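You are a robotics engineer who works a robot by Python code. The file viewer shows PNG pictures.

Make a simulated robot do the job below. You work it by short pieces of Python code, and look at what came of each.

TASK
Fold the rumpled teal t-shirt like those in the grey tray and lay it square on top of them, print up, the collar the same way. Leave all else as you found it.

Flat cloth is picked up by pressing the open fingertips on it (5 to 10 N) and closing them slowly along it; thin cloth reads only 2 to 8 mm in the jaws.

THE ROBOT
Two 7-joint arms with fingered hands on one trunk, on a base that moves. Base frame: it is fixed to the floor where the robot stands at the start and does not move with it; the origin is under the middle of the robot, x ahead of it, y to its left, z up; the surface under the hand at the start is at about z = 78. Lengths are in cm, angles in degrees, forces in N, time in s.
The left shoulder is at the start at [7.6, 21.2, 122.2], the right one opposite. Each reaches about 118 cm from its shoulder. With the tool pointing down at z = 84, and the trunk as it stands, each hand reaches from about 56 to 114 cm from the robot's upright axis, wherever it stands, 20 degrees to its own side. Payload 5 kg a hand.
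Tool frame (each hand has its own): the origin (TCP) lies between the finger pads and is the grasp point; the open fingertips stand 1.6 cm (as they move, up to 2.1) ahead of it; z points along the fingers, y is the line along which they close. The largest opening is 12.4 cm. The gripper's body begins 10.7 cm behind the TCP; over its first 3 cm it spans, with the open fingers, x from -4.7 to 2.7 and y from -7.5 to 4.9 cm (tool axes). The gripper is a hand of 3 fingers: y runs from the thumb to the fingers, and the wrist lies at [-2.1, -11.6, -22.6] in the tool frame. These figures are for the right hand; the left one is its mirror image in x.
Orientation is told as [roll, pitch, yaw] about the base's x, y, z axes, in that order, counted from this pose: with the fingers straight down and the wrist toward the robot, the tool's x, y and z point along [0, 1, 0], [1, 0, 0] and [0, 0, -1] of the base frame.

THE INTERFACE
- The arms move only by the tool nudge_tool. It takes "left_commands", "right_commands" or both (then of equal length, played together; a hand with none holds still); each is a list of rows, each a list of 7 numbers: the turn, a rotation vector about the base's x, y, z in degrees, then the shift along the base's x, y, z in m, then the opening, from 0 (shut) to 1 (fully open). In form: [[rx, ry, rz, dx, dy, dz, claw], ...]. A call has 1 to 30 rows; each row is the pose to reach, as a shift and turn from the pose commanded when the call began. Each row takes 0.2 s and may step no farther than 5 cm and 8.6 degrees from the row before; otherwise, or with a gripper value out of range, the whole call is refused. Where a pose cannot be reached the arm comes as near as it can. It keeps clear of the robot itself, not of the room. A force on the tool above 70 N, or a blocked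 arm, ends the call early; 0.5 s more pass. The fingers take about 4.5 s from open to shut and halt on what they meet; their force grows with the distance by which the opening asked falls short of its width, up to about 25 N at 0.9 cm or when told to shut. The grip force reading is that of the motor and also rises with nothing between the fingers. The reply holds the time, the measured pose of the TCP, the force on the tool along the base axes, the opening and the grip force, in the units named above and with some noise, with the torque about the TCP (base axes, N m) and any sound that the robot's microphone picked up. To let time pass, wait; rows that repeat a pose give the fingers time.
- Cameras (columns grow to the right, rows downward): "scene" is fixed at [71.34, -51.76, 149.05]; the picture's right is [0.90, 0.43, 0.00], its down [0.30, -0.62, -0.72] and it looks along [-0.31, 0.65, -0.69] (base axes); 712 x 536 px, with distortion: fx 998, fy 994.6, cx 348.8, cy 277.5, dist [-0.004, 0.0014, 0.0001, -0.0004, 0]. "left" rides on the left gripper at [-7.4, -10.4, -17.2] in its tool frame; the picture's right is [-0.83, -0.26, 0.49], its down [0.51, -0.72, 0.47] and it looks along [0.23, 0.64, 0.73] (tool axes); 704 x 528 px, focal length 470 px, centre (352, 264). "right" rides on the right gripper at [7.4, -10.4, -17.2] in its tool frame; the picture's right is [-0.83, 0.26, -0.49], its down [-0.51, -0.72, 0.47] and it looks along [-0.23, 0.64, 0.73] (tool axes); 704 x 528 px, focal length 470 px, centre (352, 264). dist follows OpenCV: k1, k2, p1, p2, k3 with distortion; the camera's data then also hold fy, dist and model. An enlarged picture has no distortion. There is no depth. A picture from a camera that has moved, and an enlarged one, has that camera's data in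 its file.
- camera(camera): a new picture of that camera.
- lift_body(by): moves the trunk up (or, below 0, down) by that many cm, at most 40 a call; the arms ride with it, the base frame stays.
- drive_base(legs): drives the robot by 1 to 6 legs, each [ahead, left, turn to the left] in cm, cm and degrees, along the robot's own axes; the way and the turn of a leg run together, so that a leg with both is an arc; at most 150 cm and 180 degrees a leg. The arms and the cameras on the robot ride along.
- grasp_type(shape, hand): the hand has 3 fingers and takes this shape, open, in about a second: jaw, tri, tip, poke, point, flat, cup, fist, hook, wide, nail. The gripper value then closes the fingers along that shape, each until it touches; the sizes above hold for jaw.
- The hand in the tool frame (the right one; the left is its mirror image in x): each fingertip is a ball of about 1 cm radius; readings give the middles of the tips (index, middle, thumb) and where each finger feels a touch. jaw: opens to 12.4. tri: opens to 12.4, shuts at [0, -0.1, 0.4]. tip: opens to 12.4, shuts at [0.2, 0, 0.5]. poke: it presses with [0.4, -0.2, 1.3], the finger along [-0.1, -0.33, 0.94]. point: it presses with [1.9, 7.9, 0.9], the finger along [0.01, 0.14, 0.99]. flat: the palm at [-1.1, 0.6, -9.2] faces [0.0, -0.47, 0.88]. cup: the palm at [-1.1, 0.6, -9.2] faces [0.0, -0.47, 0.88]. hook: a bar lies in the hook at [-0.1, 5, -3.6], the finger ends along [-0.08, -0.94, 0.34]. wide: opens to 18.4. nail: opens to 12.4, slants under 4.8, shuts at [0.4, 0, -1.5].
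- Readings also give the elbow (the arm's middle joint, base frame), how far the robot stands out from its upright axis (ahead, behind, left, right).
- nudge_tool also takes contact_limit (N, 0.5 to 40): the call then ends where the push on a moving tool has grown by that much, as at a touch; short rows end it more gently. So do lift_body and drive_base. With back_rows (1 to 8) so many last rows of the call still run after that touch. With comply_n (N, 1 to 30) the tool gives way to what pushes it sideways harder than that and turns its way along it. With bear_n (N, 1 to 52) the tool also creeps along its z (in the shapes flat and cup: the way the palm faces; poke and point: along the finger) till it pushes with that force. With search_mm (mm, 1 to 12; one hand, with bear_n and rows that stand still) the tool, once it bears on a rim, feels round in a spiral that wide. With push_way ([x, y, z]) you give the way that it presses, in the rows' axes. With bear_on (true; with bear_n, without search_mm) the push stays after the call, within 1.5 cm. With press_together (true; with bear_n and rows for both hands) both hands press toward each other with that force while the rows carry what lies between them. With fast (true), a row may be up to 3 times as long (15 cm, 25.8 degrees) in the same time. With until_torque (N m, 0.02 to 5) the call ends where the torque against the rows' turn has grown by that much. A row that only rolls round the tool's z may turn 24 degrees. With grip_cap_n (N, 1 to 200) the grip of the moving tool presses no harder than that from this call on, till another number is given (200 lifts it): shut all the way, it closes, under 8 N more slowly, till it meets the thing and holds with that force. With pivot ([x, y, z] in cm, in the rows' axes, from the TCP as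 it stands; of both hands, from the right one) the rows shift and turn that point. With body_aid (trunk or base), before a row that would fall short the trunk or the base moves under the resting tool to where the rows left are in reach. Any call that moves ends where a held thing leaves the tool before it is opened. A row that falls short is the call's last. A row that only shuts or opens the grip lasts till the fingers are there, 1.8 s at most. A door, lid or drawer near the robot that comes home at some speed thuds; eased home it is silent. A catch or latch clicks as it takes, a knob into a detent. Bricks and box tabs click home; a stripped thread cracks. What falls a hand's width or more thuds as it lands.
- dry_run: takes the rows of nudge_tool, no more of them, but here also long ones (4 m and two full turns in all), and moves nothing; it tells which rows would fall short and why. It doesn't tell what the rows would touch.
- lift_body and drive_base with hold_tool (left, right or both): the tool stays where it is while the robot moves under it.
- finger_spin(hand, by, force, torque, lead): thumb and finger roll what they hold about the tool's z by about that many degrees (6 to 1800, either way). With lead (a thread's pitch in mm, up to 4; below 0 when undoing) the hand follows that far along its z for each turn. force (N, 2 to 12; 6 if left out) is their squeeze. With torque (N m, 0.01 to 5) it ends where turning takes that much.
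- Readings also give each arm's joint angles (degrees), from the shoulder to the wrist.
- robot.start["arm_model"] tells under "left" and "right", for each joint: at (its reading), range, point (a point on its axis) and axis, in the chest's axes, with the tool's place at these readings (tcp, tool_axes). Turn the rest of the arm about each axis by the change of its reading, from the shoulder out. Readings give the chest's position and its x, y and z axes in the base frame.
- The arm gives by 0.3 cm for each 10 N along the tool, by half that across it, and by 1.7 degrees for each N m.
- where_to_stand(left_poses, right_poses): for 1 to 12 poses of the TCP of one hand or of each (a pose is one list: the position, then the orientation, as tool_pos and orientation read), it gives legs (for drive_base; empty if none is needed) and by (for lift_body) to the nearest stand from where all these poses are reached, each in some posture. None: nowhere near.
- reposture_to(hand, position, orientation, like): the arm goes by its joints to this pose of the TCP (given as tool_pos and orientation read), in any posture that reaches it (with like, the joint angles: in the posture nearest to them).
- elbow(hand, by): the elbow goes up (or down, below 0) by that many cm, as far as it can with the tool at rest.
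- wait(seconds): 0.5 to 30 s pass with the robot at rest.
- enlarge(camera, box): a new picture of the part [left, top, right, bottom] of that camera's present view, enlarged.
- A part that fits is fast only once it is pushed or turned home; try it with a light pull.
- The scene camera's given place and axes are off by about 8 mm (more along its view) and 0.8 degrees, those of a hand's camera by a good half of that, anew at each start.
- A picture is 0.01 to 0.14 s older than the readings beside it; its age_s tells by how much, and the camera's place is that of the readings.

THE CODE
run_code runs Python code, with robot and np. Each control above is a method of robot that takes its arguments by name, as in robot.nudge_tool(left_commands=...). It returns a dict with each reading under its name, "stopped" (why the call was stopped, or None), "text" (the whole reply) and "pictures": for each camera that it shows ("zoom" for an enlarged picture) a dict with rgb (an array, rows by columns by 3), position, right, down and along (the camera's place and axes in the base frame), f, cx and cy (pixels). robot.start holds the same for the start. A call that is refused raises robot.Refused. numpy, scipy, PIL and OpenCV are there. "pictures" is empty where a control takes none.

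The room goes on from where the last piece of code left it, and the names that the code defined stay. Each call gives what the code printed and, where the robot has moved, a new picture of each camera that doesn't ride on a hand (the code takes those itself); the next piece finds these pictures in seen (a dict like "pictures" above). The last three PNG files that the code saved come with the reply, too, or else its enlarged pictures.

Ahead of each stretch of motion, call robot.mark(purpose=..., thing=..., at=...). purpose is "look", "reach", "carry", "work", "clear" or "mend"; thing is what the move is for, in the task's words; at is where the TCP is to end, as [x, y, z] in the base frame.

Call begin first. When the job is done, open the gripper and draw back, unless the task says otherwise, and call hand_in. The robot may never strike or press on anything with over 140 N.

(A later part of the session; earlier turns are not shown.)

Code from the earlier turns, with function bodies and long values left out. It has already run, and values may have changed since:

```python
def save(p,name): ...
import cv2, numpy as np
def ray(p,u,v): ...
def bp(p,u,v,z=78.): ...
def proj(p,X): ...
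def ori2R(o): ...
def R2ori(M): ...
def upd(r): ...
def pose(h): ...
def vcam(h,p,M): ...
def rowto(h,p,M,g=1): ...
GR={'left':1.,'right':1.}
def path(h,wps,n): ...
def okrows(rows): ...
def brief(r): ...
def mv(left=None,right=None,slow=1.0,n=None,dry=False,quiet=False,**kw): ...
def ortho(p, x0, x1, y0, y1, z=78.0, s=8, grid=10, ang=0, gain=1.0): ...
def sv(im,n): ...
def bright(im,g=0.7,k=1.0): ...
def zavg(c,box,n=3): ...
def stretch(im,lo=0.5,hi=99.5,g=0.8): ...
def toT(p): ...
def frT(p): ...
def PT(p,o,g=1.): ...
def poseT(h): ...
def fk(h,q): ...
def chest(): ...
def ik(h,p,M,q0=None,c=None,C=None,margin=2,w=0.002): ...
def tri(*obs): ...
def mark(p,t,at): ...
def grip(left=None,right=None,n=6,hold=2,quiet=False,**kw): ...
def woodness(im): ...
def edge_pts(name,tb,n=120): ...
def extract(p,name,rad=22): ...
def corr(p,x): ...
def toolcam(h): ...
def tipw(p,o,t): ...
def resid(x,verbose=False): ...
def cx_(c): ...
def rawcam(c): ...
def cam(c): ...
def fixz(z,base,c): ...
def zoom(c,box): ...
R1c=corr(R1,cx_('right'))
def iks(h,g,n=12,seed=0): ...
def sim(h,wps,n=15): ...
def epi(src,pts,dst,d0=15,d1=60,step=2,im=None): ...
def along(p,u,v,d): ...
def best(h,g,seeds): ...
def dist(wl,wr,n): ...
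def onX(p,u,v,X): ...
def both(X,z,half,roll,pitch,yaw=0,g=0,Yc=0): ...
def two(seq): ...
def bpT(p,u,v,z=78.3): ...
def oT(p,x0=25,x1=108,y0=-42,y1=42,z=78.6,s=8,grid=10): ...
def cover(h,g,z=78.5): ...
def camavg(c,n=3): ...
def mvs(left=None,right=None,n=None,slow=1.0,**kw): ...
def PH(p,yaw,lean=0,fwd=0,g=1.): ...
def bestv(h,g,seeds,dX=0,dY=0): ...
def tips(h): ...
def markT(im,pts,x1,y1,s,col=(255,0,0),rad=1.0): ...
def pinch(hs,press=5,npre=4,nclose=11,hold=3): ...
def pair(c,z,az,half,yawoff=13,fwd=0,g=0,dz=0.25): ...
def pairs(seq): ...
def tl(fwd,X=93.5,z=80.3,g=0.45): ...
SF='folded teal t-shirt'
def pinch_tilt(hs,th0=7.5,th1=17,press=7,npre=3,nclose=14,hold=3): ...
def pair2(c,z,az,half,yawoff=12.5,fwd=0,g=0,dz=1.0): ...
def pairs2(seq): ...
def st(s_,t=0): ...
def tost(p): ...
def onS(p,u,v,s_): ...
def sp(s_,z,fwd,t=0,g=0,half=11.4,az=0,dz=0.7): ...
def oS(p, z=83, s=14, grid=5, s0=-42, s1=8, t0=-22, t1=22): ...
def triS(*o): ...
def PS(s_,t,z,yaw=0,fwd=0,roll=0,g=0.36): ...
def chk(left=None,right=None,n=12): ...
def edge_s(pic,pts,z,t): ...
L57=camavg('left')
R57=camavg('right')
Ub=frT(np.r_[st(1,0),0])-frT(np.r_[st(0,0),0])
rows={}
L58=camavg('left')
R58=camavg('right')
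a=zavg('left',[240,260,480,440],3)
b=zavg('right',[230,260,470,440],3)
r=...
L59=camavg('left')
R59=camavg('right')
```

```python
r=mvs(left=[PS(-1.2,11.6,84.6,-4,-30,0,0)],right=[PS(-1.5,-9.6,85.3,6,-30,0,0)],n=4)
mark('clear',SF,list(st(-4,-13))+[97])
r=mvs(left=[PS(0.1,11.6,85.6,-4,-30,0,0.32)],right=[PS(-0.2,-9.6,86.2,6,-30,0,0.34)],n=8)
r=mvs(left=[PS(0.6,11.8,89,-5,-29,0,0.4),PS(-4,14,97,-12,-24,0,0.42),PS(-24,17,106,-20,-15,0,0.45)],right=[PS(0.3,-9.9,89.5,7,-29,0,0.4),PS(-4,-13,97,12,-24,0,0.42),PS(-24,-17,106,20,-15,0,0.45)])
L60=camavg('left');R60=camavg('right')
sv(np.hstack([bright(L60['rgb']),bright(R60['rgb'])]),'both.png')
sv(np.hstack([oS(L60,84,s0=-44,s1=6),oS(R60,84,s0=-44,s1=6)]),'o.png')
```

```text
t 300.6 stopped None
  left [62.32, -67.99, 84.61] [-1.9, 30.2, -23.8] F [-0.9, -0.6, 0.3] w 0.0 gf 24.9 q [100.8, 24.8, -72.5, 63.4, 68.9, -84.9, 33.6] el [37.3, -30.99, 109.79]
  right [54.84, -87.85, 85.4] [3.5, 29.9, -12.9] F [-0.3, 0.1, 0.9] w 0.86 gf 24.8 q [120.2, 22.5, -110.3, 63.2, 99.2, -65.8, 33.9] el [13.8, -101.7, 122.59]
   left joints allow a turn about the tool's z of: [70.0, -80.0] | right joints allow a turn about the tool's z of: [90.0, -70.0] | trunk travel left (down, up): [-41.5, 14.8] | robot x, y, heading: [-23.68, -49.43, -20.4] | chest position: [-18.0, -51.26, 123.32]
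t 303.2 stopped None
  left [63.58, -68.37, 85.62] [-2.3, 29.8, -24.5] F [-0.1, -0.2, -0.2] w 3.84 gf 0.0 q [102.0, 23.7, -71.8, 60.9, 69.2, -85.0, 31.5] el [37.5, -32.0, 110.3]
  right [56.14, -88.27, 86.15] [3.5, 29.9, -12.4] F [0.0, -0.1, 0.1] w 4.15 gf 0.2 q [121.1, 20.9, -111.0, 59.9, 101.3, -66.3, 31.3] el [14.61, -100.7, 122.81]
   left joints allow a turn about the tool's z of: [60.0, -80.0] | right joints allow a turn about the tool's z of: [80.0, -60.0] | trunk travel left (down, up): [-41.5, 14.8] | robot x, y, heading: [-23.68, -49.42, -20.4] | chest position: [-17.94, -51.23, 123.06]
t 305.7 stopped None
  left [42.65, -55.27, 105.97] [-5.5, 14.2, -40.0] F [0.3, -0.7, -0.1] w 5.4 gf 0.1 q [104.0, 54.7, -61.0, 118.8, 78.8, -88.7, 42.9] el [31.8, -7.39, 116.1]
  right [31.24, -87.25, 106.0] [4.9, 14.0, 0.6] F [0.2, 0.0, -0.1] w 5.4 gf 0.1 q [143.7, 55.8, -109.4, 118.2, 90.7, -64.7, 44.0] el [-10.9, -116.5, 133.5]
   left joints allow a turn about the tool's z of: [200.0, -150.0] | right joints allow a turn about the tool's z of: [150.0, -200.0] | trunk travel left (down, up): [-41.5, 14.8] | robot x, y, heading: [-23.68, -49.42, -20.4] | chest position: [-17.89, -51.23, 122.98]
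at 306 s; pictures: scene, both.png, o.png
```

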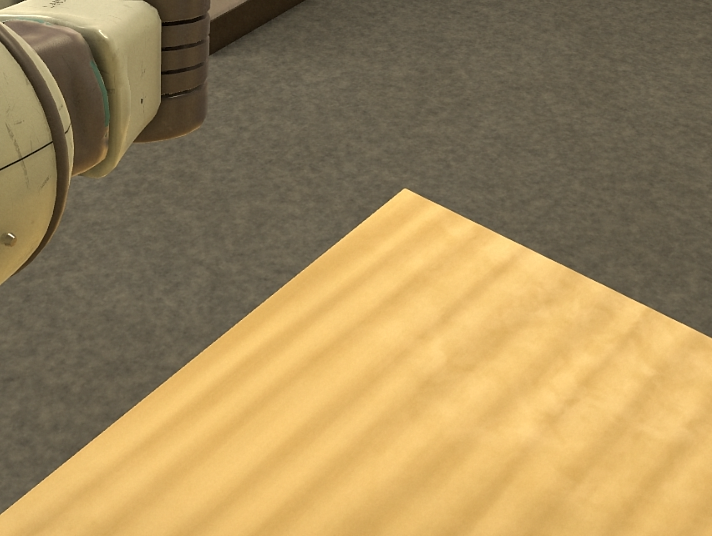

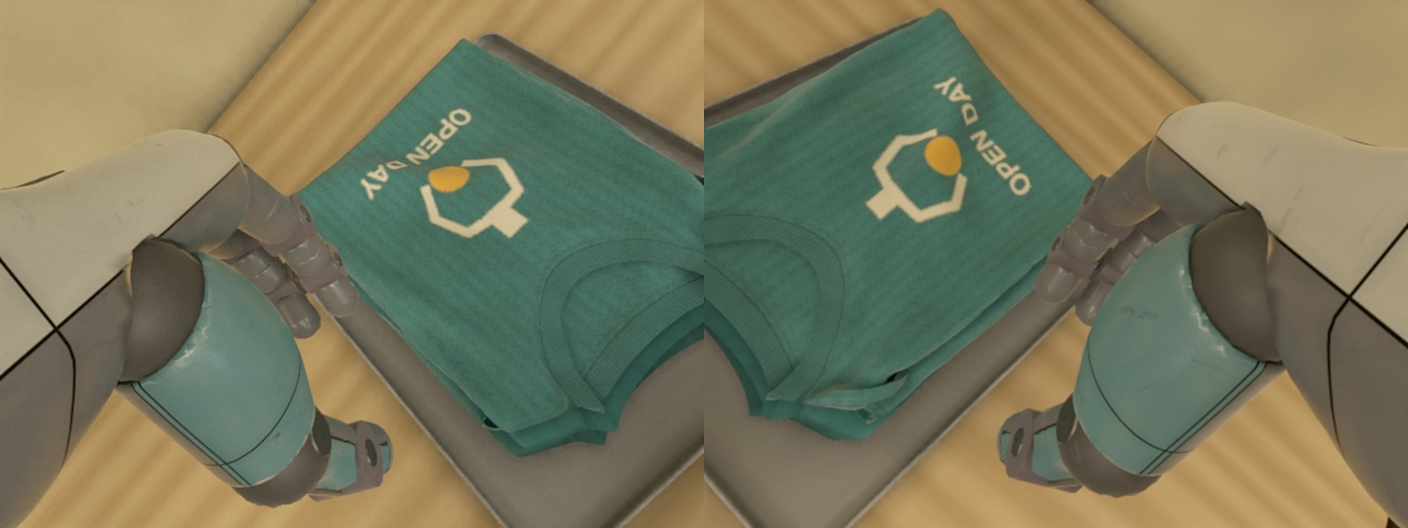

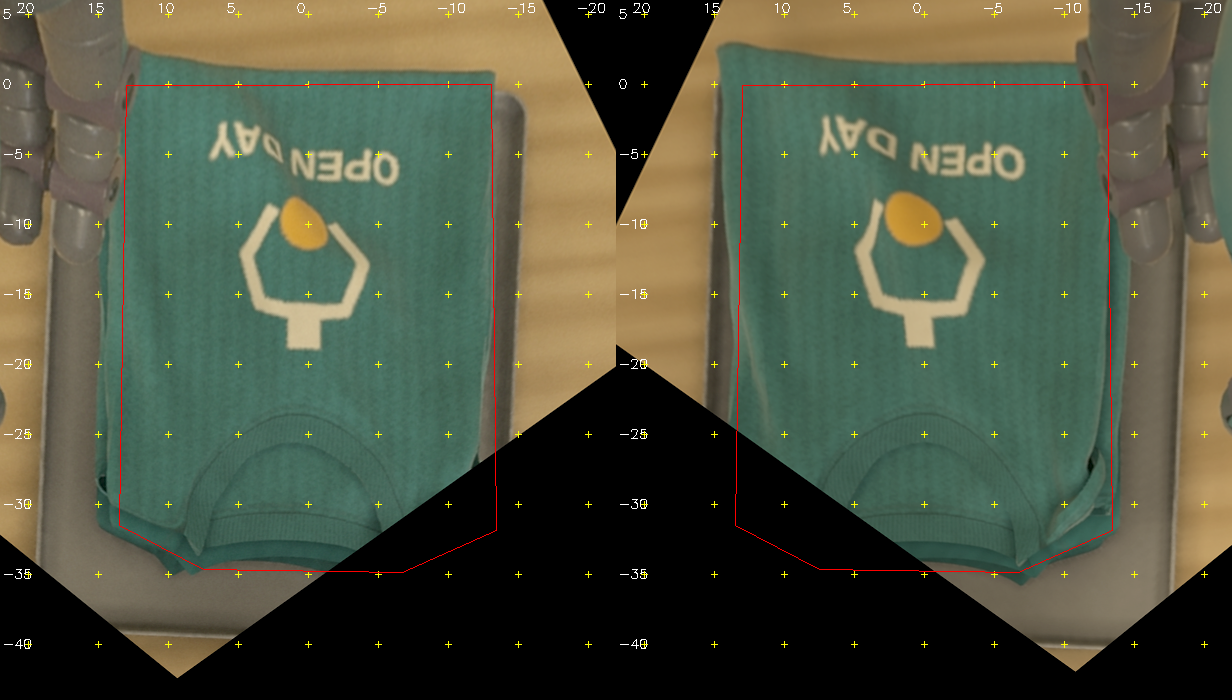

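```python
a=zavg('right',[20,290,300,500],4);b=zavg('left',[420,300,700,510],4)
sv(np.hstack([bright(a['rgb']),bright(b['rgb'])]),'a.png')
a=zavg('left',[290,20,610,260],4);b=zavg('right',[100,0,420,240],4)
sv(np.hstack([bright(a['rgb']),bright(b['rgb'])]),'b.png')
print('Y',triS((L60,367,199),(R60,230,86)))
print('O',triS((L60,461,118),(R60,316,185)))
print('orange',triS((L60,449,179),(R60,239,156)))
print('stem',triS((L60,518,228),(R60,172,211)))
print('jawL',triS((L60,424,186),(R60,232,132)))
print('jawR',triS((L60,465,163),(R60,260,177)))
print('neck',triS((L60,580,251),(R60,117,247)))
```

```text
Y (array([-5.06,  7.25, 84.14]), [0.03, 0.03])
O (array([-5.38, -6.05, 83.  ]), [0.26, 0.26])
orange (array([-10.34,   0.53,  84.58]), [0.21, 0.21])
stem (array([-18.58,   0.16,  83.64]), [0.14, 0.14])
jawL (array([-9.22,  2.71, 85.02]), [0.12, 0.12])
jawR (array([-9.82, -2.06, 83.62]), [0.25, 0.25])
neck (array([-24.5 ,  -0.53,  86.11]), [0.03, 0.03])
at 306 s; pictures: a.png, b.png
```

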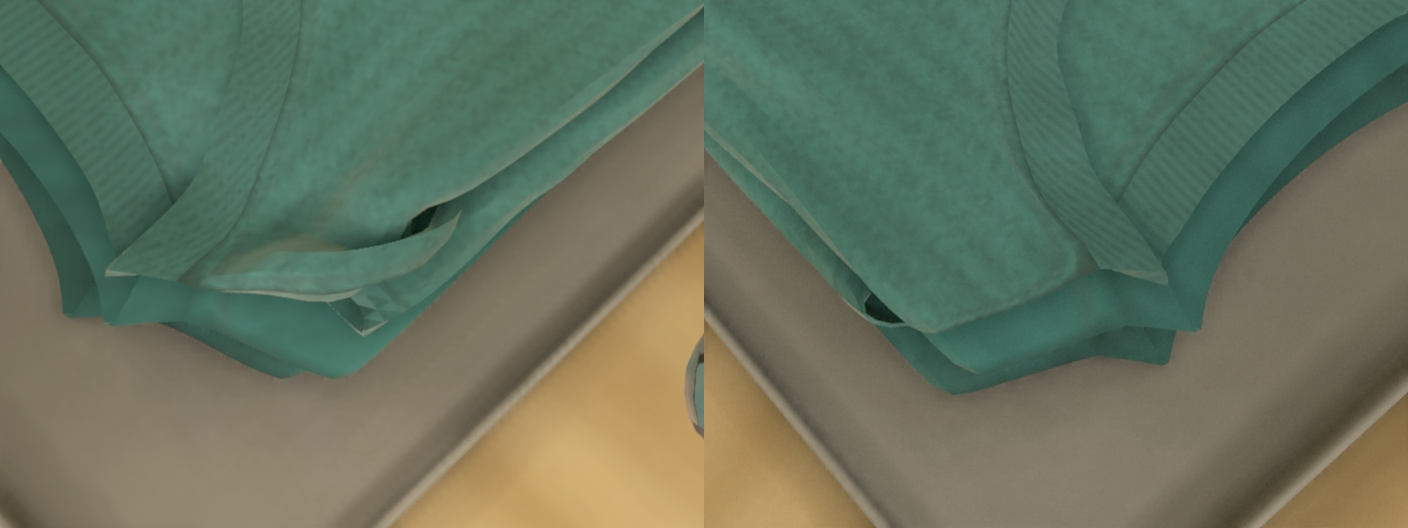

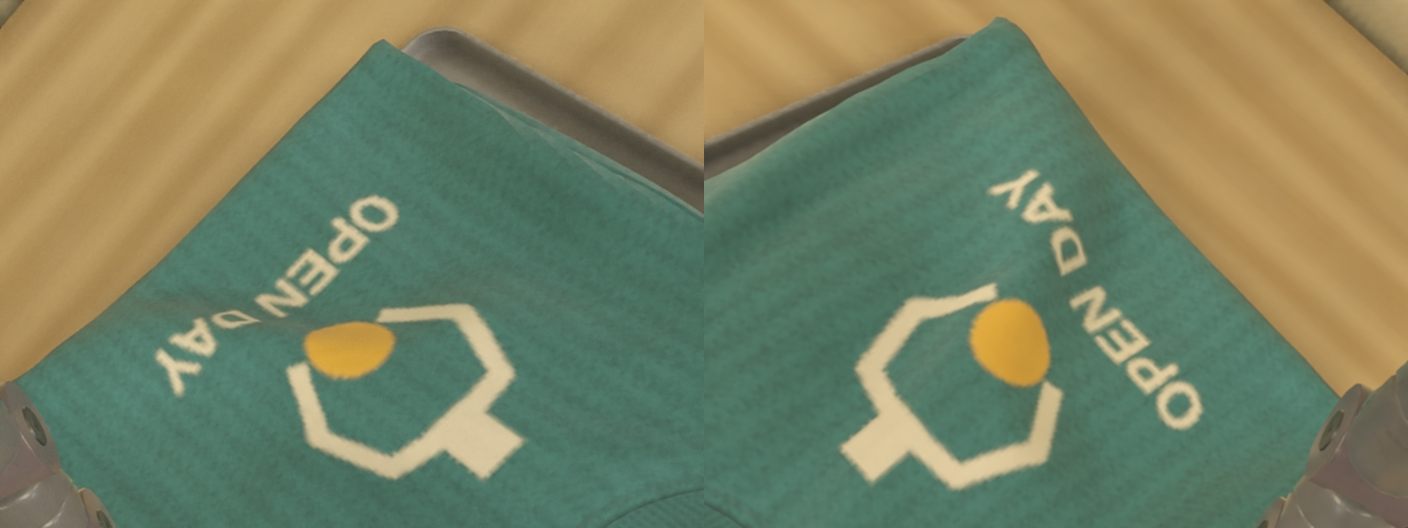

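```python
ZL=zavg('left',[270,0,704,326],6);ZR=zavg('right',[0,0,434,326],6)
ZL2=zavg('left',[330,200,704,480],6);ZR2=zavg('right',[0,190,374,470],6)
def og(p,z,ds=0,s=14,s0=-38,s1=12,t0=-20,t1=20):
    S_,T_=np.meshgrid(np.arange(s1,s0,-1/s),np.arange(t1,t0,-1/s),indexing='ij')
    o=frT(np.r_[st(0,0),0]);u=frT(np.r_[st(1,0),0])-o;v=frT(np.r_[st(0,1),0])-o
    P=o+(S_[...,None]+ds)*u+T_[...,None]*v;P[...,2]=z
    d=P-np.array(p['position']);zz=d@np.array(p['along'])
    X=(p['cx']+p['f']*(d@np.array(p['right']))/zz).astype(np.float32);Y=(p['cy']+p['f']*(d@np.array(p['down']))/zz).astype(np.float32)
    g=np.log(p['rgb'][...,1].astype(np.float32)+5)
    im=cv2.remap(g,X,Y,cv2.INTER_LINEAR,borderMode=cv2.BORDER_REPLICATE)
    m=(X>2)&(X<701)&(Y>2)&(Y<525)
    return (cv2.GaussianBlur(im,(0,0),1.2)-cv2.GaussianBlur(im,(0,0),6))*m
def ncc(a,b,w=10):
    G=lambda x:cv2.GaussianBlur(x,(0,0),w)
    return G(a*b)/np.sqrt(G(a*a)*G(b*b)+1e-12)
zs=np.arange(75,89,0.2)
best=None
for ds in(0,0.2,0.4,0.6):
    C=np.array([ncc(og(ZL,z),og(ZR,z,ds)) for z in zs])
    print(ds,C.max(0)[200:500,140:420].mean())
    best=C if best is None else np.maximum(best,C)
H=zs[best.argmax(0)];Q=best.max(0)
for s_ in range(8,-28,-2):
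    print('%4d'%s_,' '.join(('%5.1f'%H[(12-s_)*14,(20-t)*14] if Q[(12-s_)*14,(20-t)*14]>0.55 else '   . ') for t in range(12,-14,-2)))
```

```text
0 0.6221234
0.2 0.7329111
0.4 0.7216663
0.6 0.6340343
   8  83.8  82.8  79.6  80.0  85.4  79.8  79.8  80.0  78.8  79.0  78.8  86.8    . 
   6  85.6  79.0  81.4  80.8  79.8  81.4  82.0  81.2  81.4  80.6  83.2  88.8    . 
   4  82.6  83.2  81.6  81.8  81.6  84.4  84.6  83.6  84.4  85.8  83.8  86.2    . 
   2  84.8  83.4  83.4  83.0  87.0  86.6  86.2  88.2  83.8  86.6  87.0  88.6    . 
   0    .   85.4  85.4  85.4  85.6  83.6  83.6  83.8  84.0  86.0  88.8  85.6    . 
  -2    .   85.0  85.4  85.4  87.6  87.2  83.2  87.4  87.6  87.8  87.4  83.2    . 
  -4  84.4  84.4  85.2  85.4  85.4    .   83.2  83.2  83.4  83.4  83.0  83.0    . 
  -6  77.8  84.2  84.6  85.0  85.2    .   83.2  83.2  83.4  83.0  82.8  83.2    . 
  -8  87.8  84.0  84.2  84.2  84.8  85.0  83.6  83.4  83.2  83.0  82.8    .   76.8
 -10  78.2  84.2  84.2  84.2  84.6  85.0  84.0  83.8  83.4  82.8  82.8  76.6  84.4
 -12  87.6  84.2  84.4  84.0  84.0  84.4  84.6  84.2  84.0    .   82.8  79.0  84.4
 -14    .   84.4  84.4  84.2  84.0  83.8  82.8  84.4  84.2    .   83.0    .   84.4
 -16    .   84.4  84.4  84.2  83.8  83.8  84.4  84.2  84.2  83.8  83.2  81.2  84.4
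 -18    .   84.4  84.2  84.2  83.8  83.8  84.2  84.2  83.8  83.6  83.4  83.4  84.2
 -20    .   84.4  84.2  84.2  83.8  83.4  84.0  84.0  83.6  83.6  83.6  83.6  84.0
 -22    .     .   84.0  83.8  83.8  83.0  83.0  83.6  83.4  83.4  83.8  84.0    . 
 -24    .     .     .   83.8  83.2  83.0  82.4  83.4  83.4  83.2  83.6    .     . 
 -26    .     .     .     .   82.4  82.0  81.8  82.2  83.0  83.2    .     .     .
at 306 s; pictures: 1049_zoom.png, 1051_zoom.png, 1053_zoom.png
```

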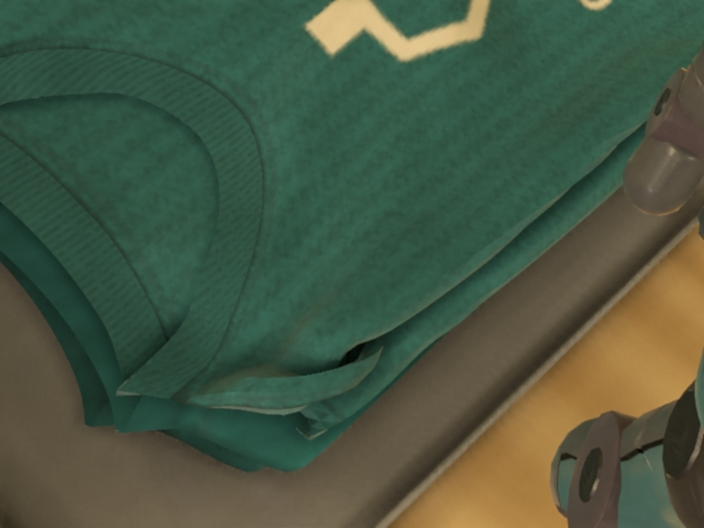

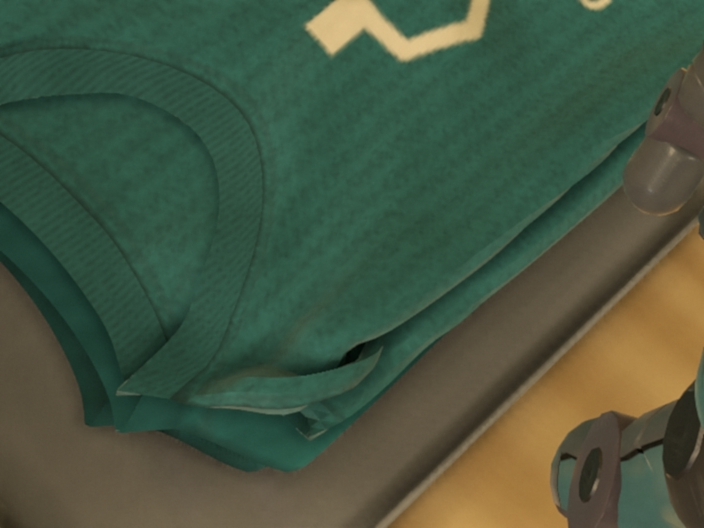

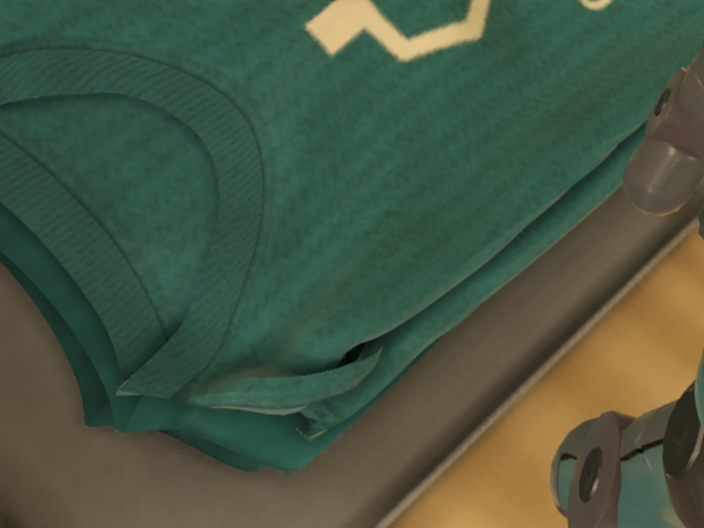

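```python
mark('clear',SF,list(st(-35,-24))+[110])
Lw=[PS(-35,23,110,-22,-6,0,1.0)];Rw=[PS(-35,-24,110,22,-6,0,1.0)]
print(chk(left=Lw,right=Rw))
r=mvs(left=Lw,right=Rw,n=13)
L61=camavg('left');R61=camavg('right')
sv(np.hstack([bright(L61['rgb']),bright(R61['rgb'])]),'both.png')
sv(np.hstack([oS(L61,84.8,s0=-44,s1=6),oS(R61,84.8,s0=-44,s1=6)]),'o.png')
```

```text
every row is in reach
left fingertips at the last pose, as now bent (base frame): [[36.4, -49.0, 109.2], [38.0, -47.1, 109.1], [31.4, -43.3, 110.0]]
right fingertips at the last pose, as now bent (base frame): [[22.1, -89.0, 109.2], [22.2, -91.5, 109.1], [14.7, -90.3, 110.0]]
t 308.7 stopped None
  left [34.26, -45.83, 110.03] [-2.1, 5.6, -41.9] F [0.1, -0.5, 0.0] w 11.3 gf 0.1 q [102.6, 72.5, -54.1, 137.4, 82.4, -82.9, 42.6] el [22.5, 4.11, 119.6]
  right [18.49, -90.15, 110.01] [2.4, 5.6, 2.5] F [0.4, 0.0, -0.1] w 11.74 gf 0.0 q [149.9, 75.7, -106.5, 136.2, 87.2, -68.2, 41.0] el [-26.79, -119.02, 129.32]
   left joints allow a turn about the tool's z of: [210.0, -130.0] | right joints allow a turn about the tool's z of: [130.0, -210.0] | trunk travel left (down, up): [-41.5, 14.8] | robot x, y, heading: [-23.68, -49.42, -20.4] | chest position: [-17.98, -51.22, 123.18]
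at 309 s; pictures: scene, both.png, o.png
```

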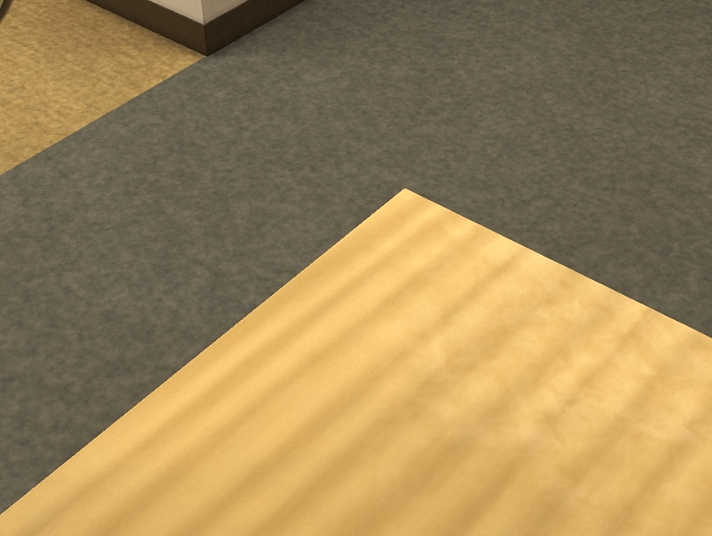

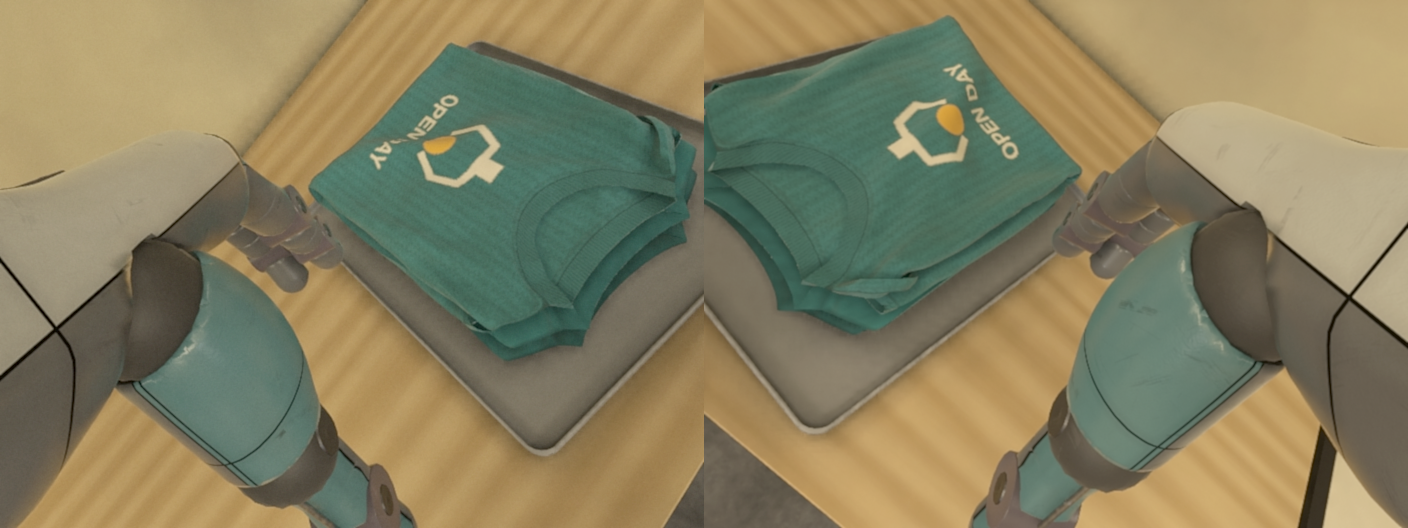

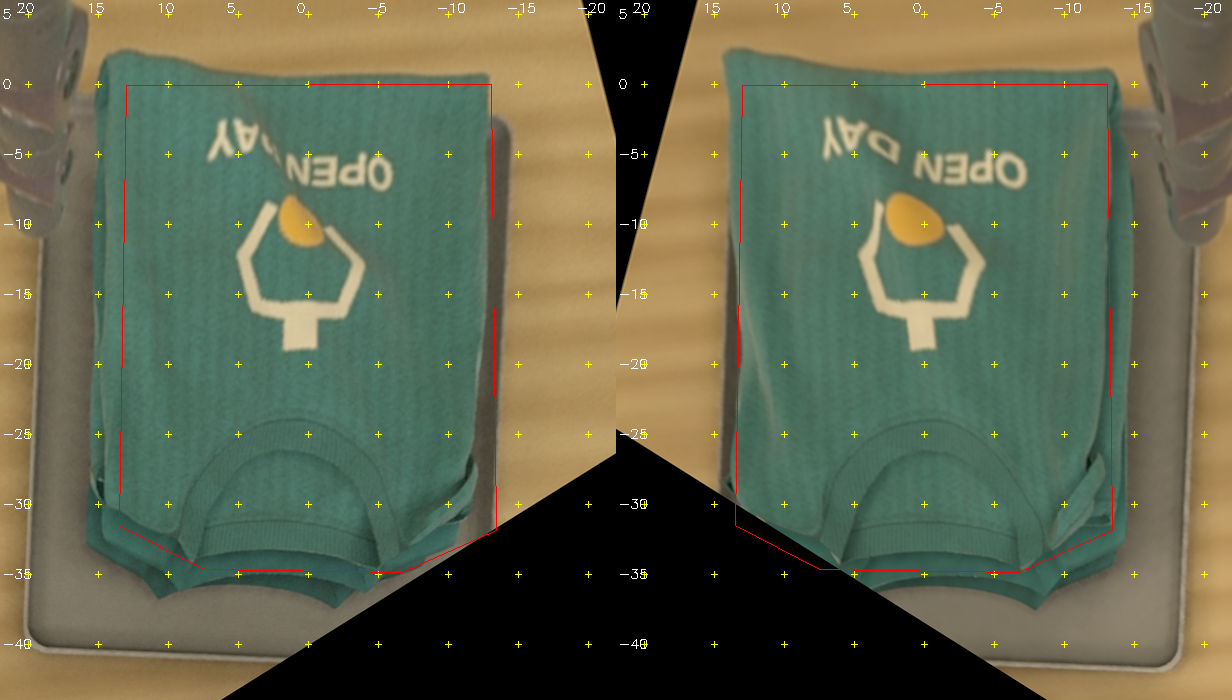

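```python
kw=dict(s=10,s0=-46,s1=8,t0=-23,t1=23)
sv(np.hstack([oS(R1c,80,**kw),oS(L61,80,**kw),oS(R61,80,**kw)]),'o.png')
```

```text
at 309 s; pictures: o.png
```

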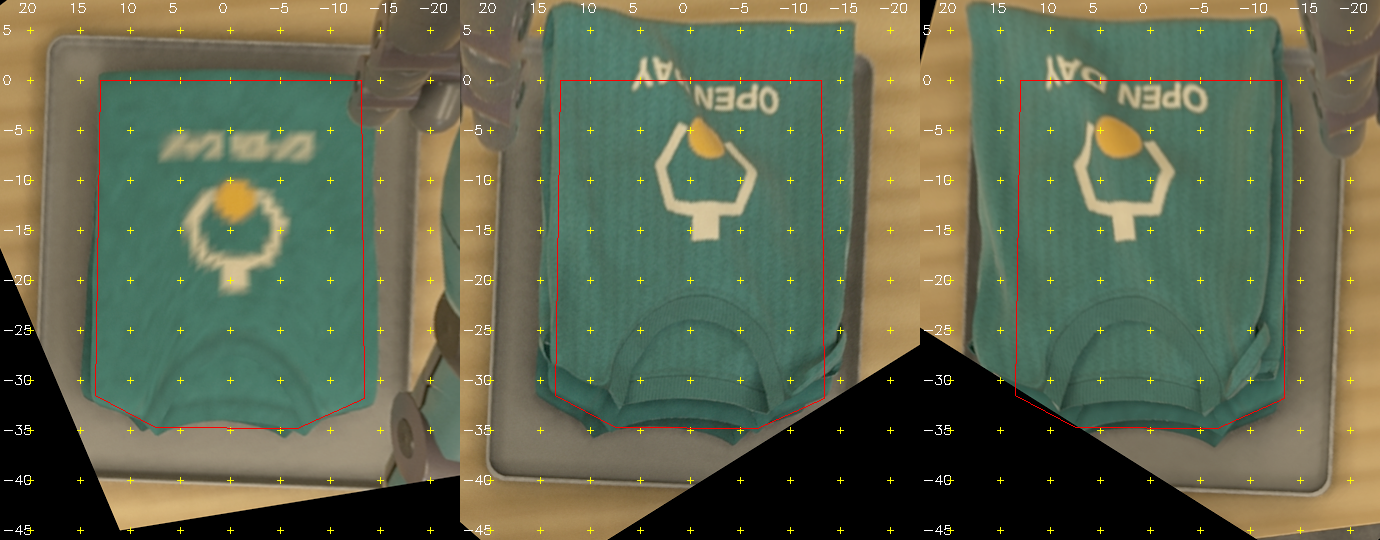

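Request:
hand_in()

```text
Handed in.
```

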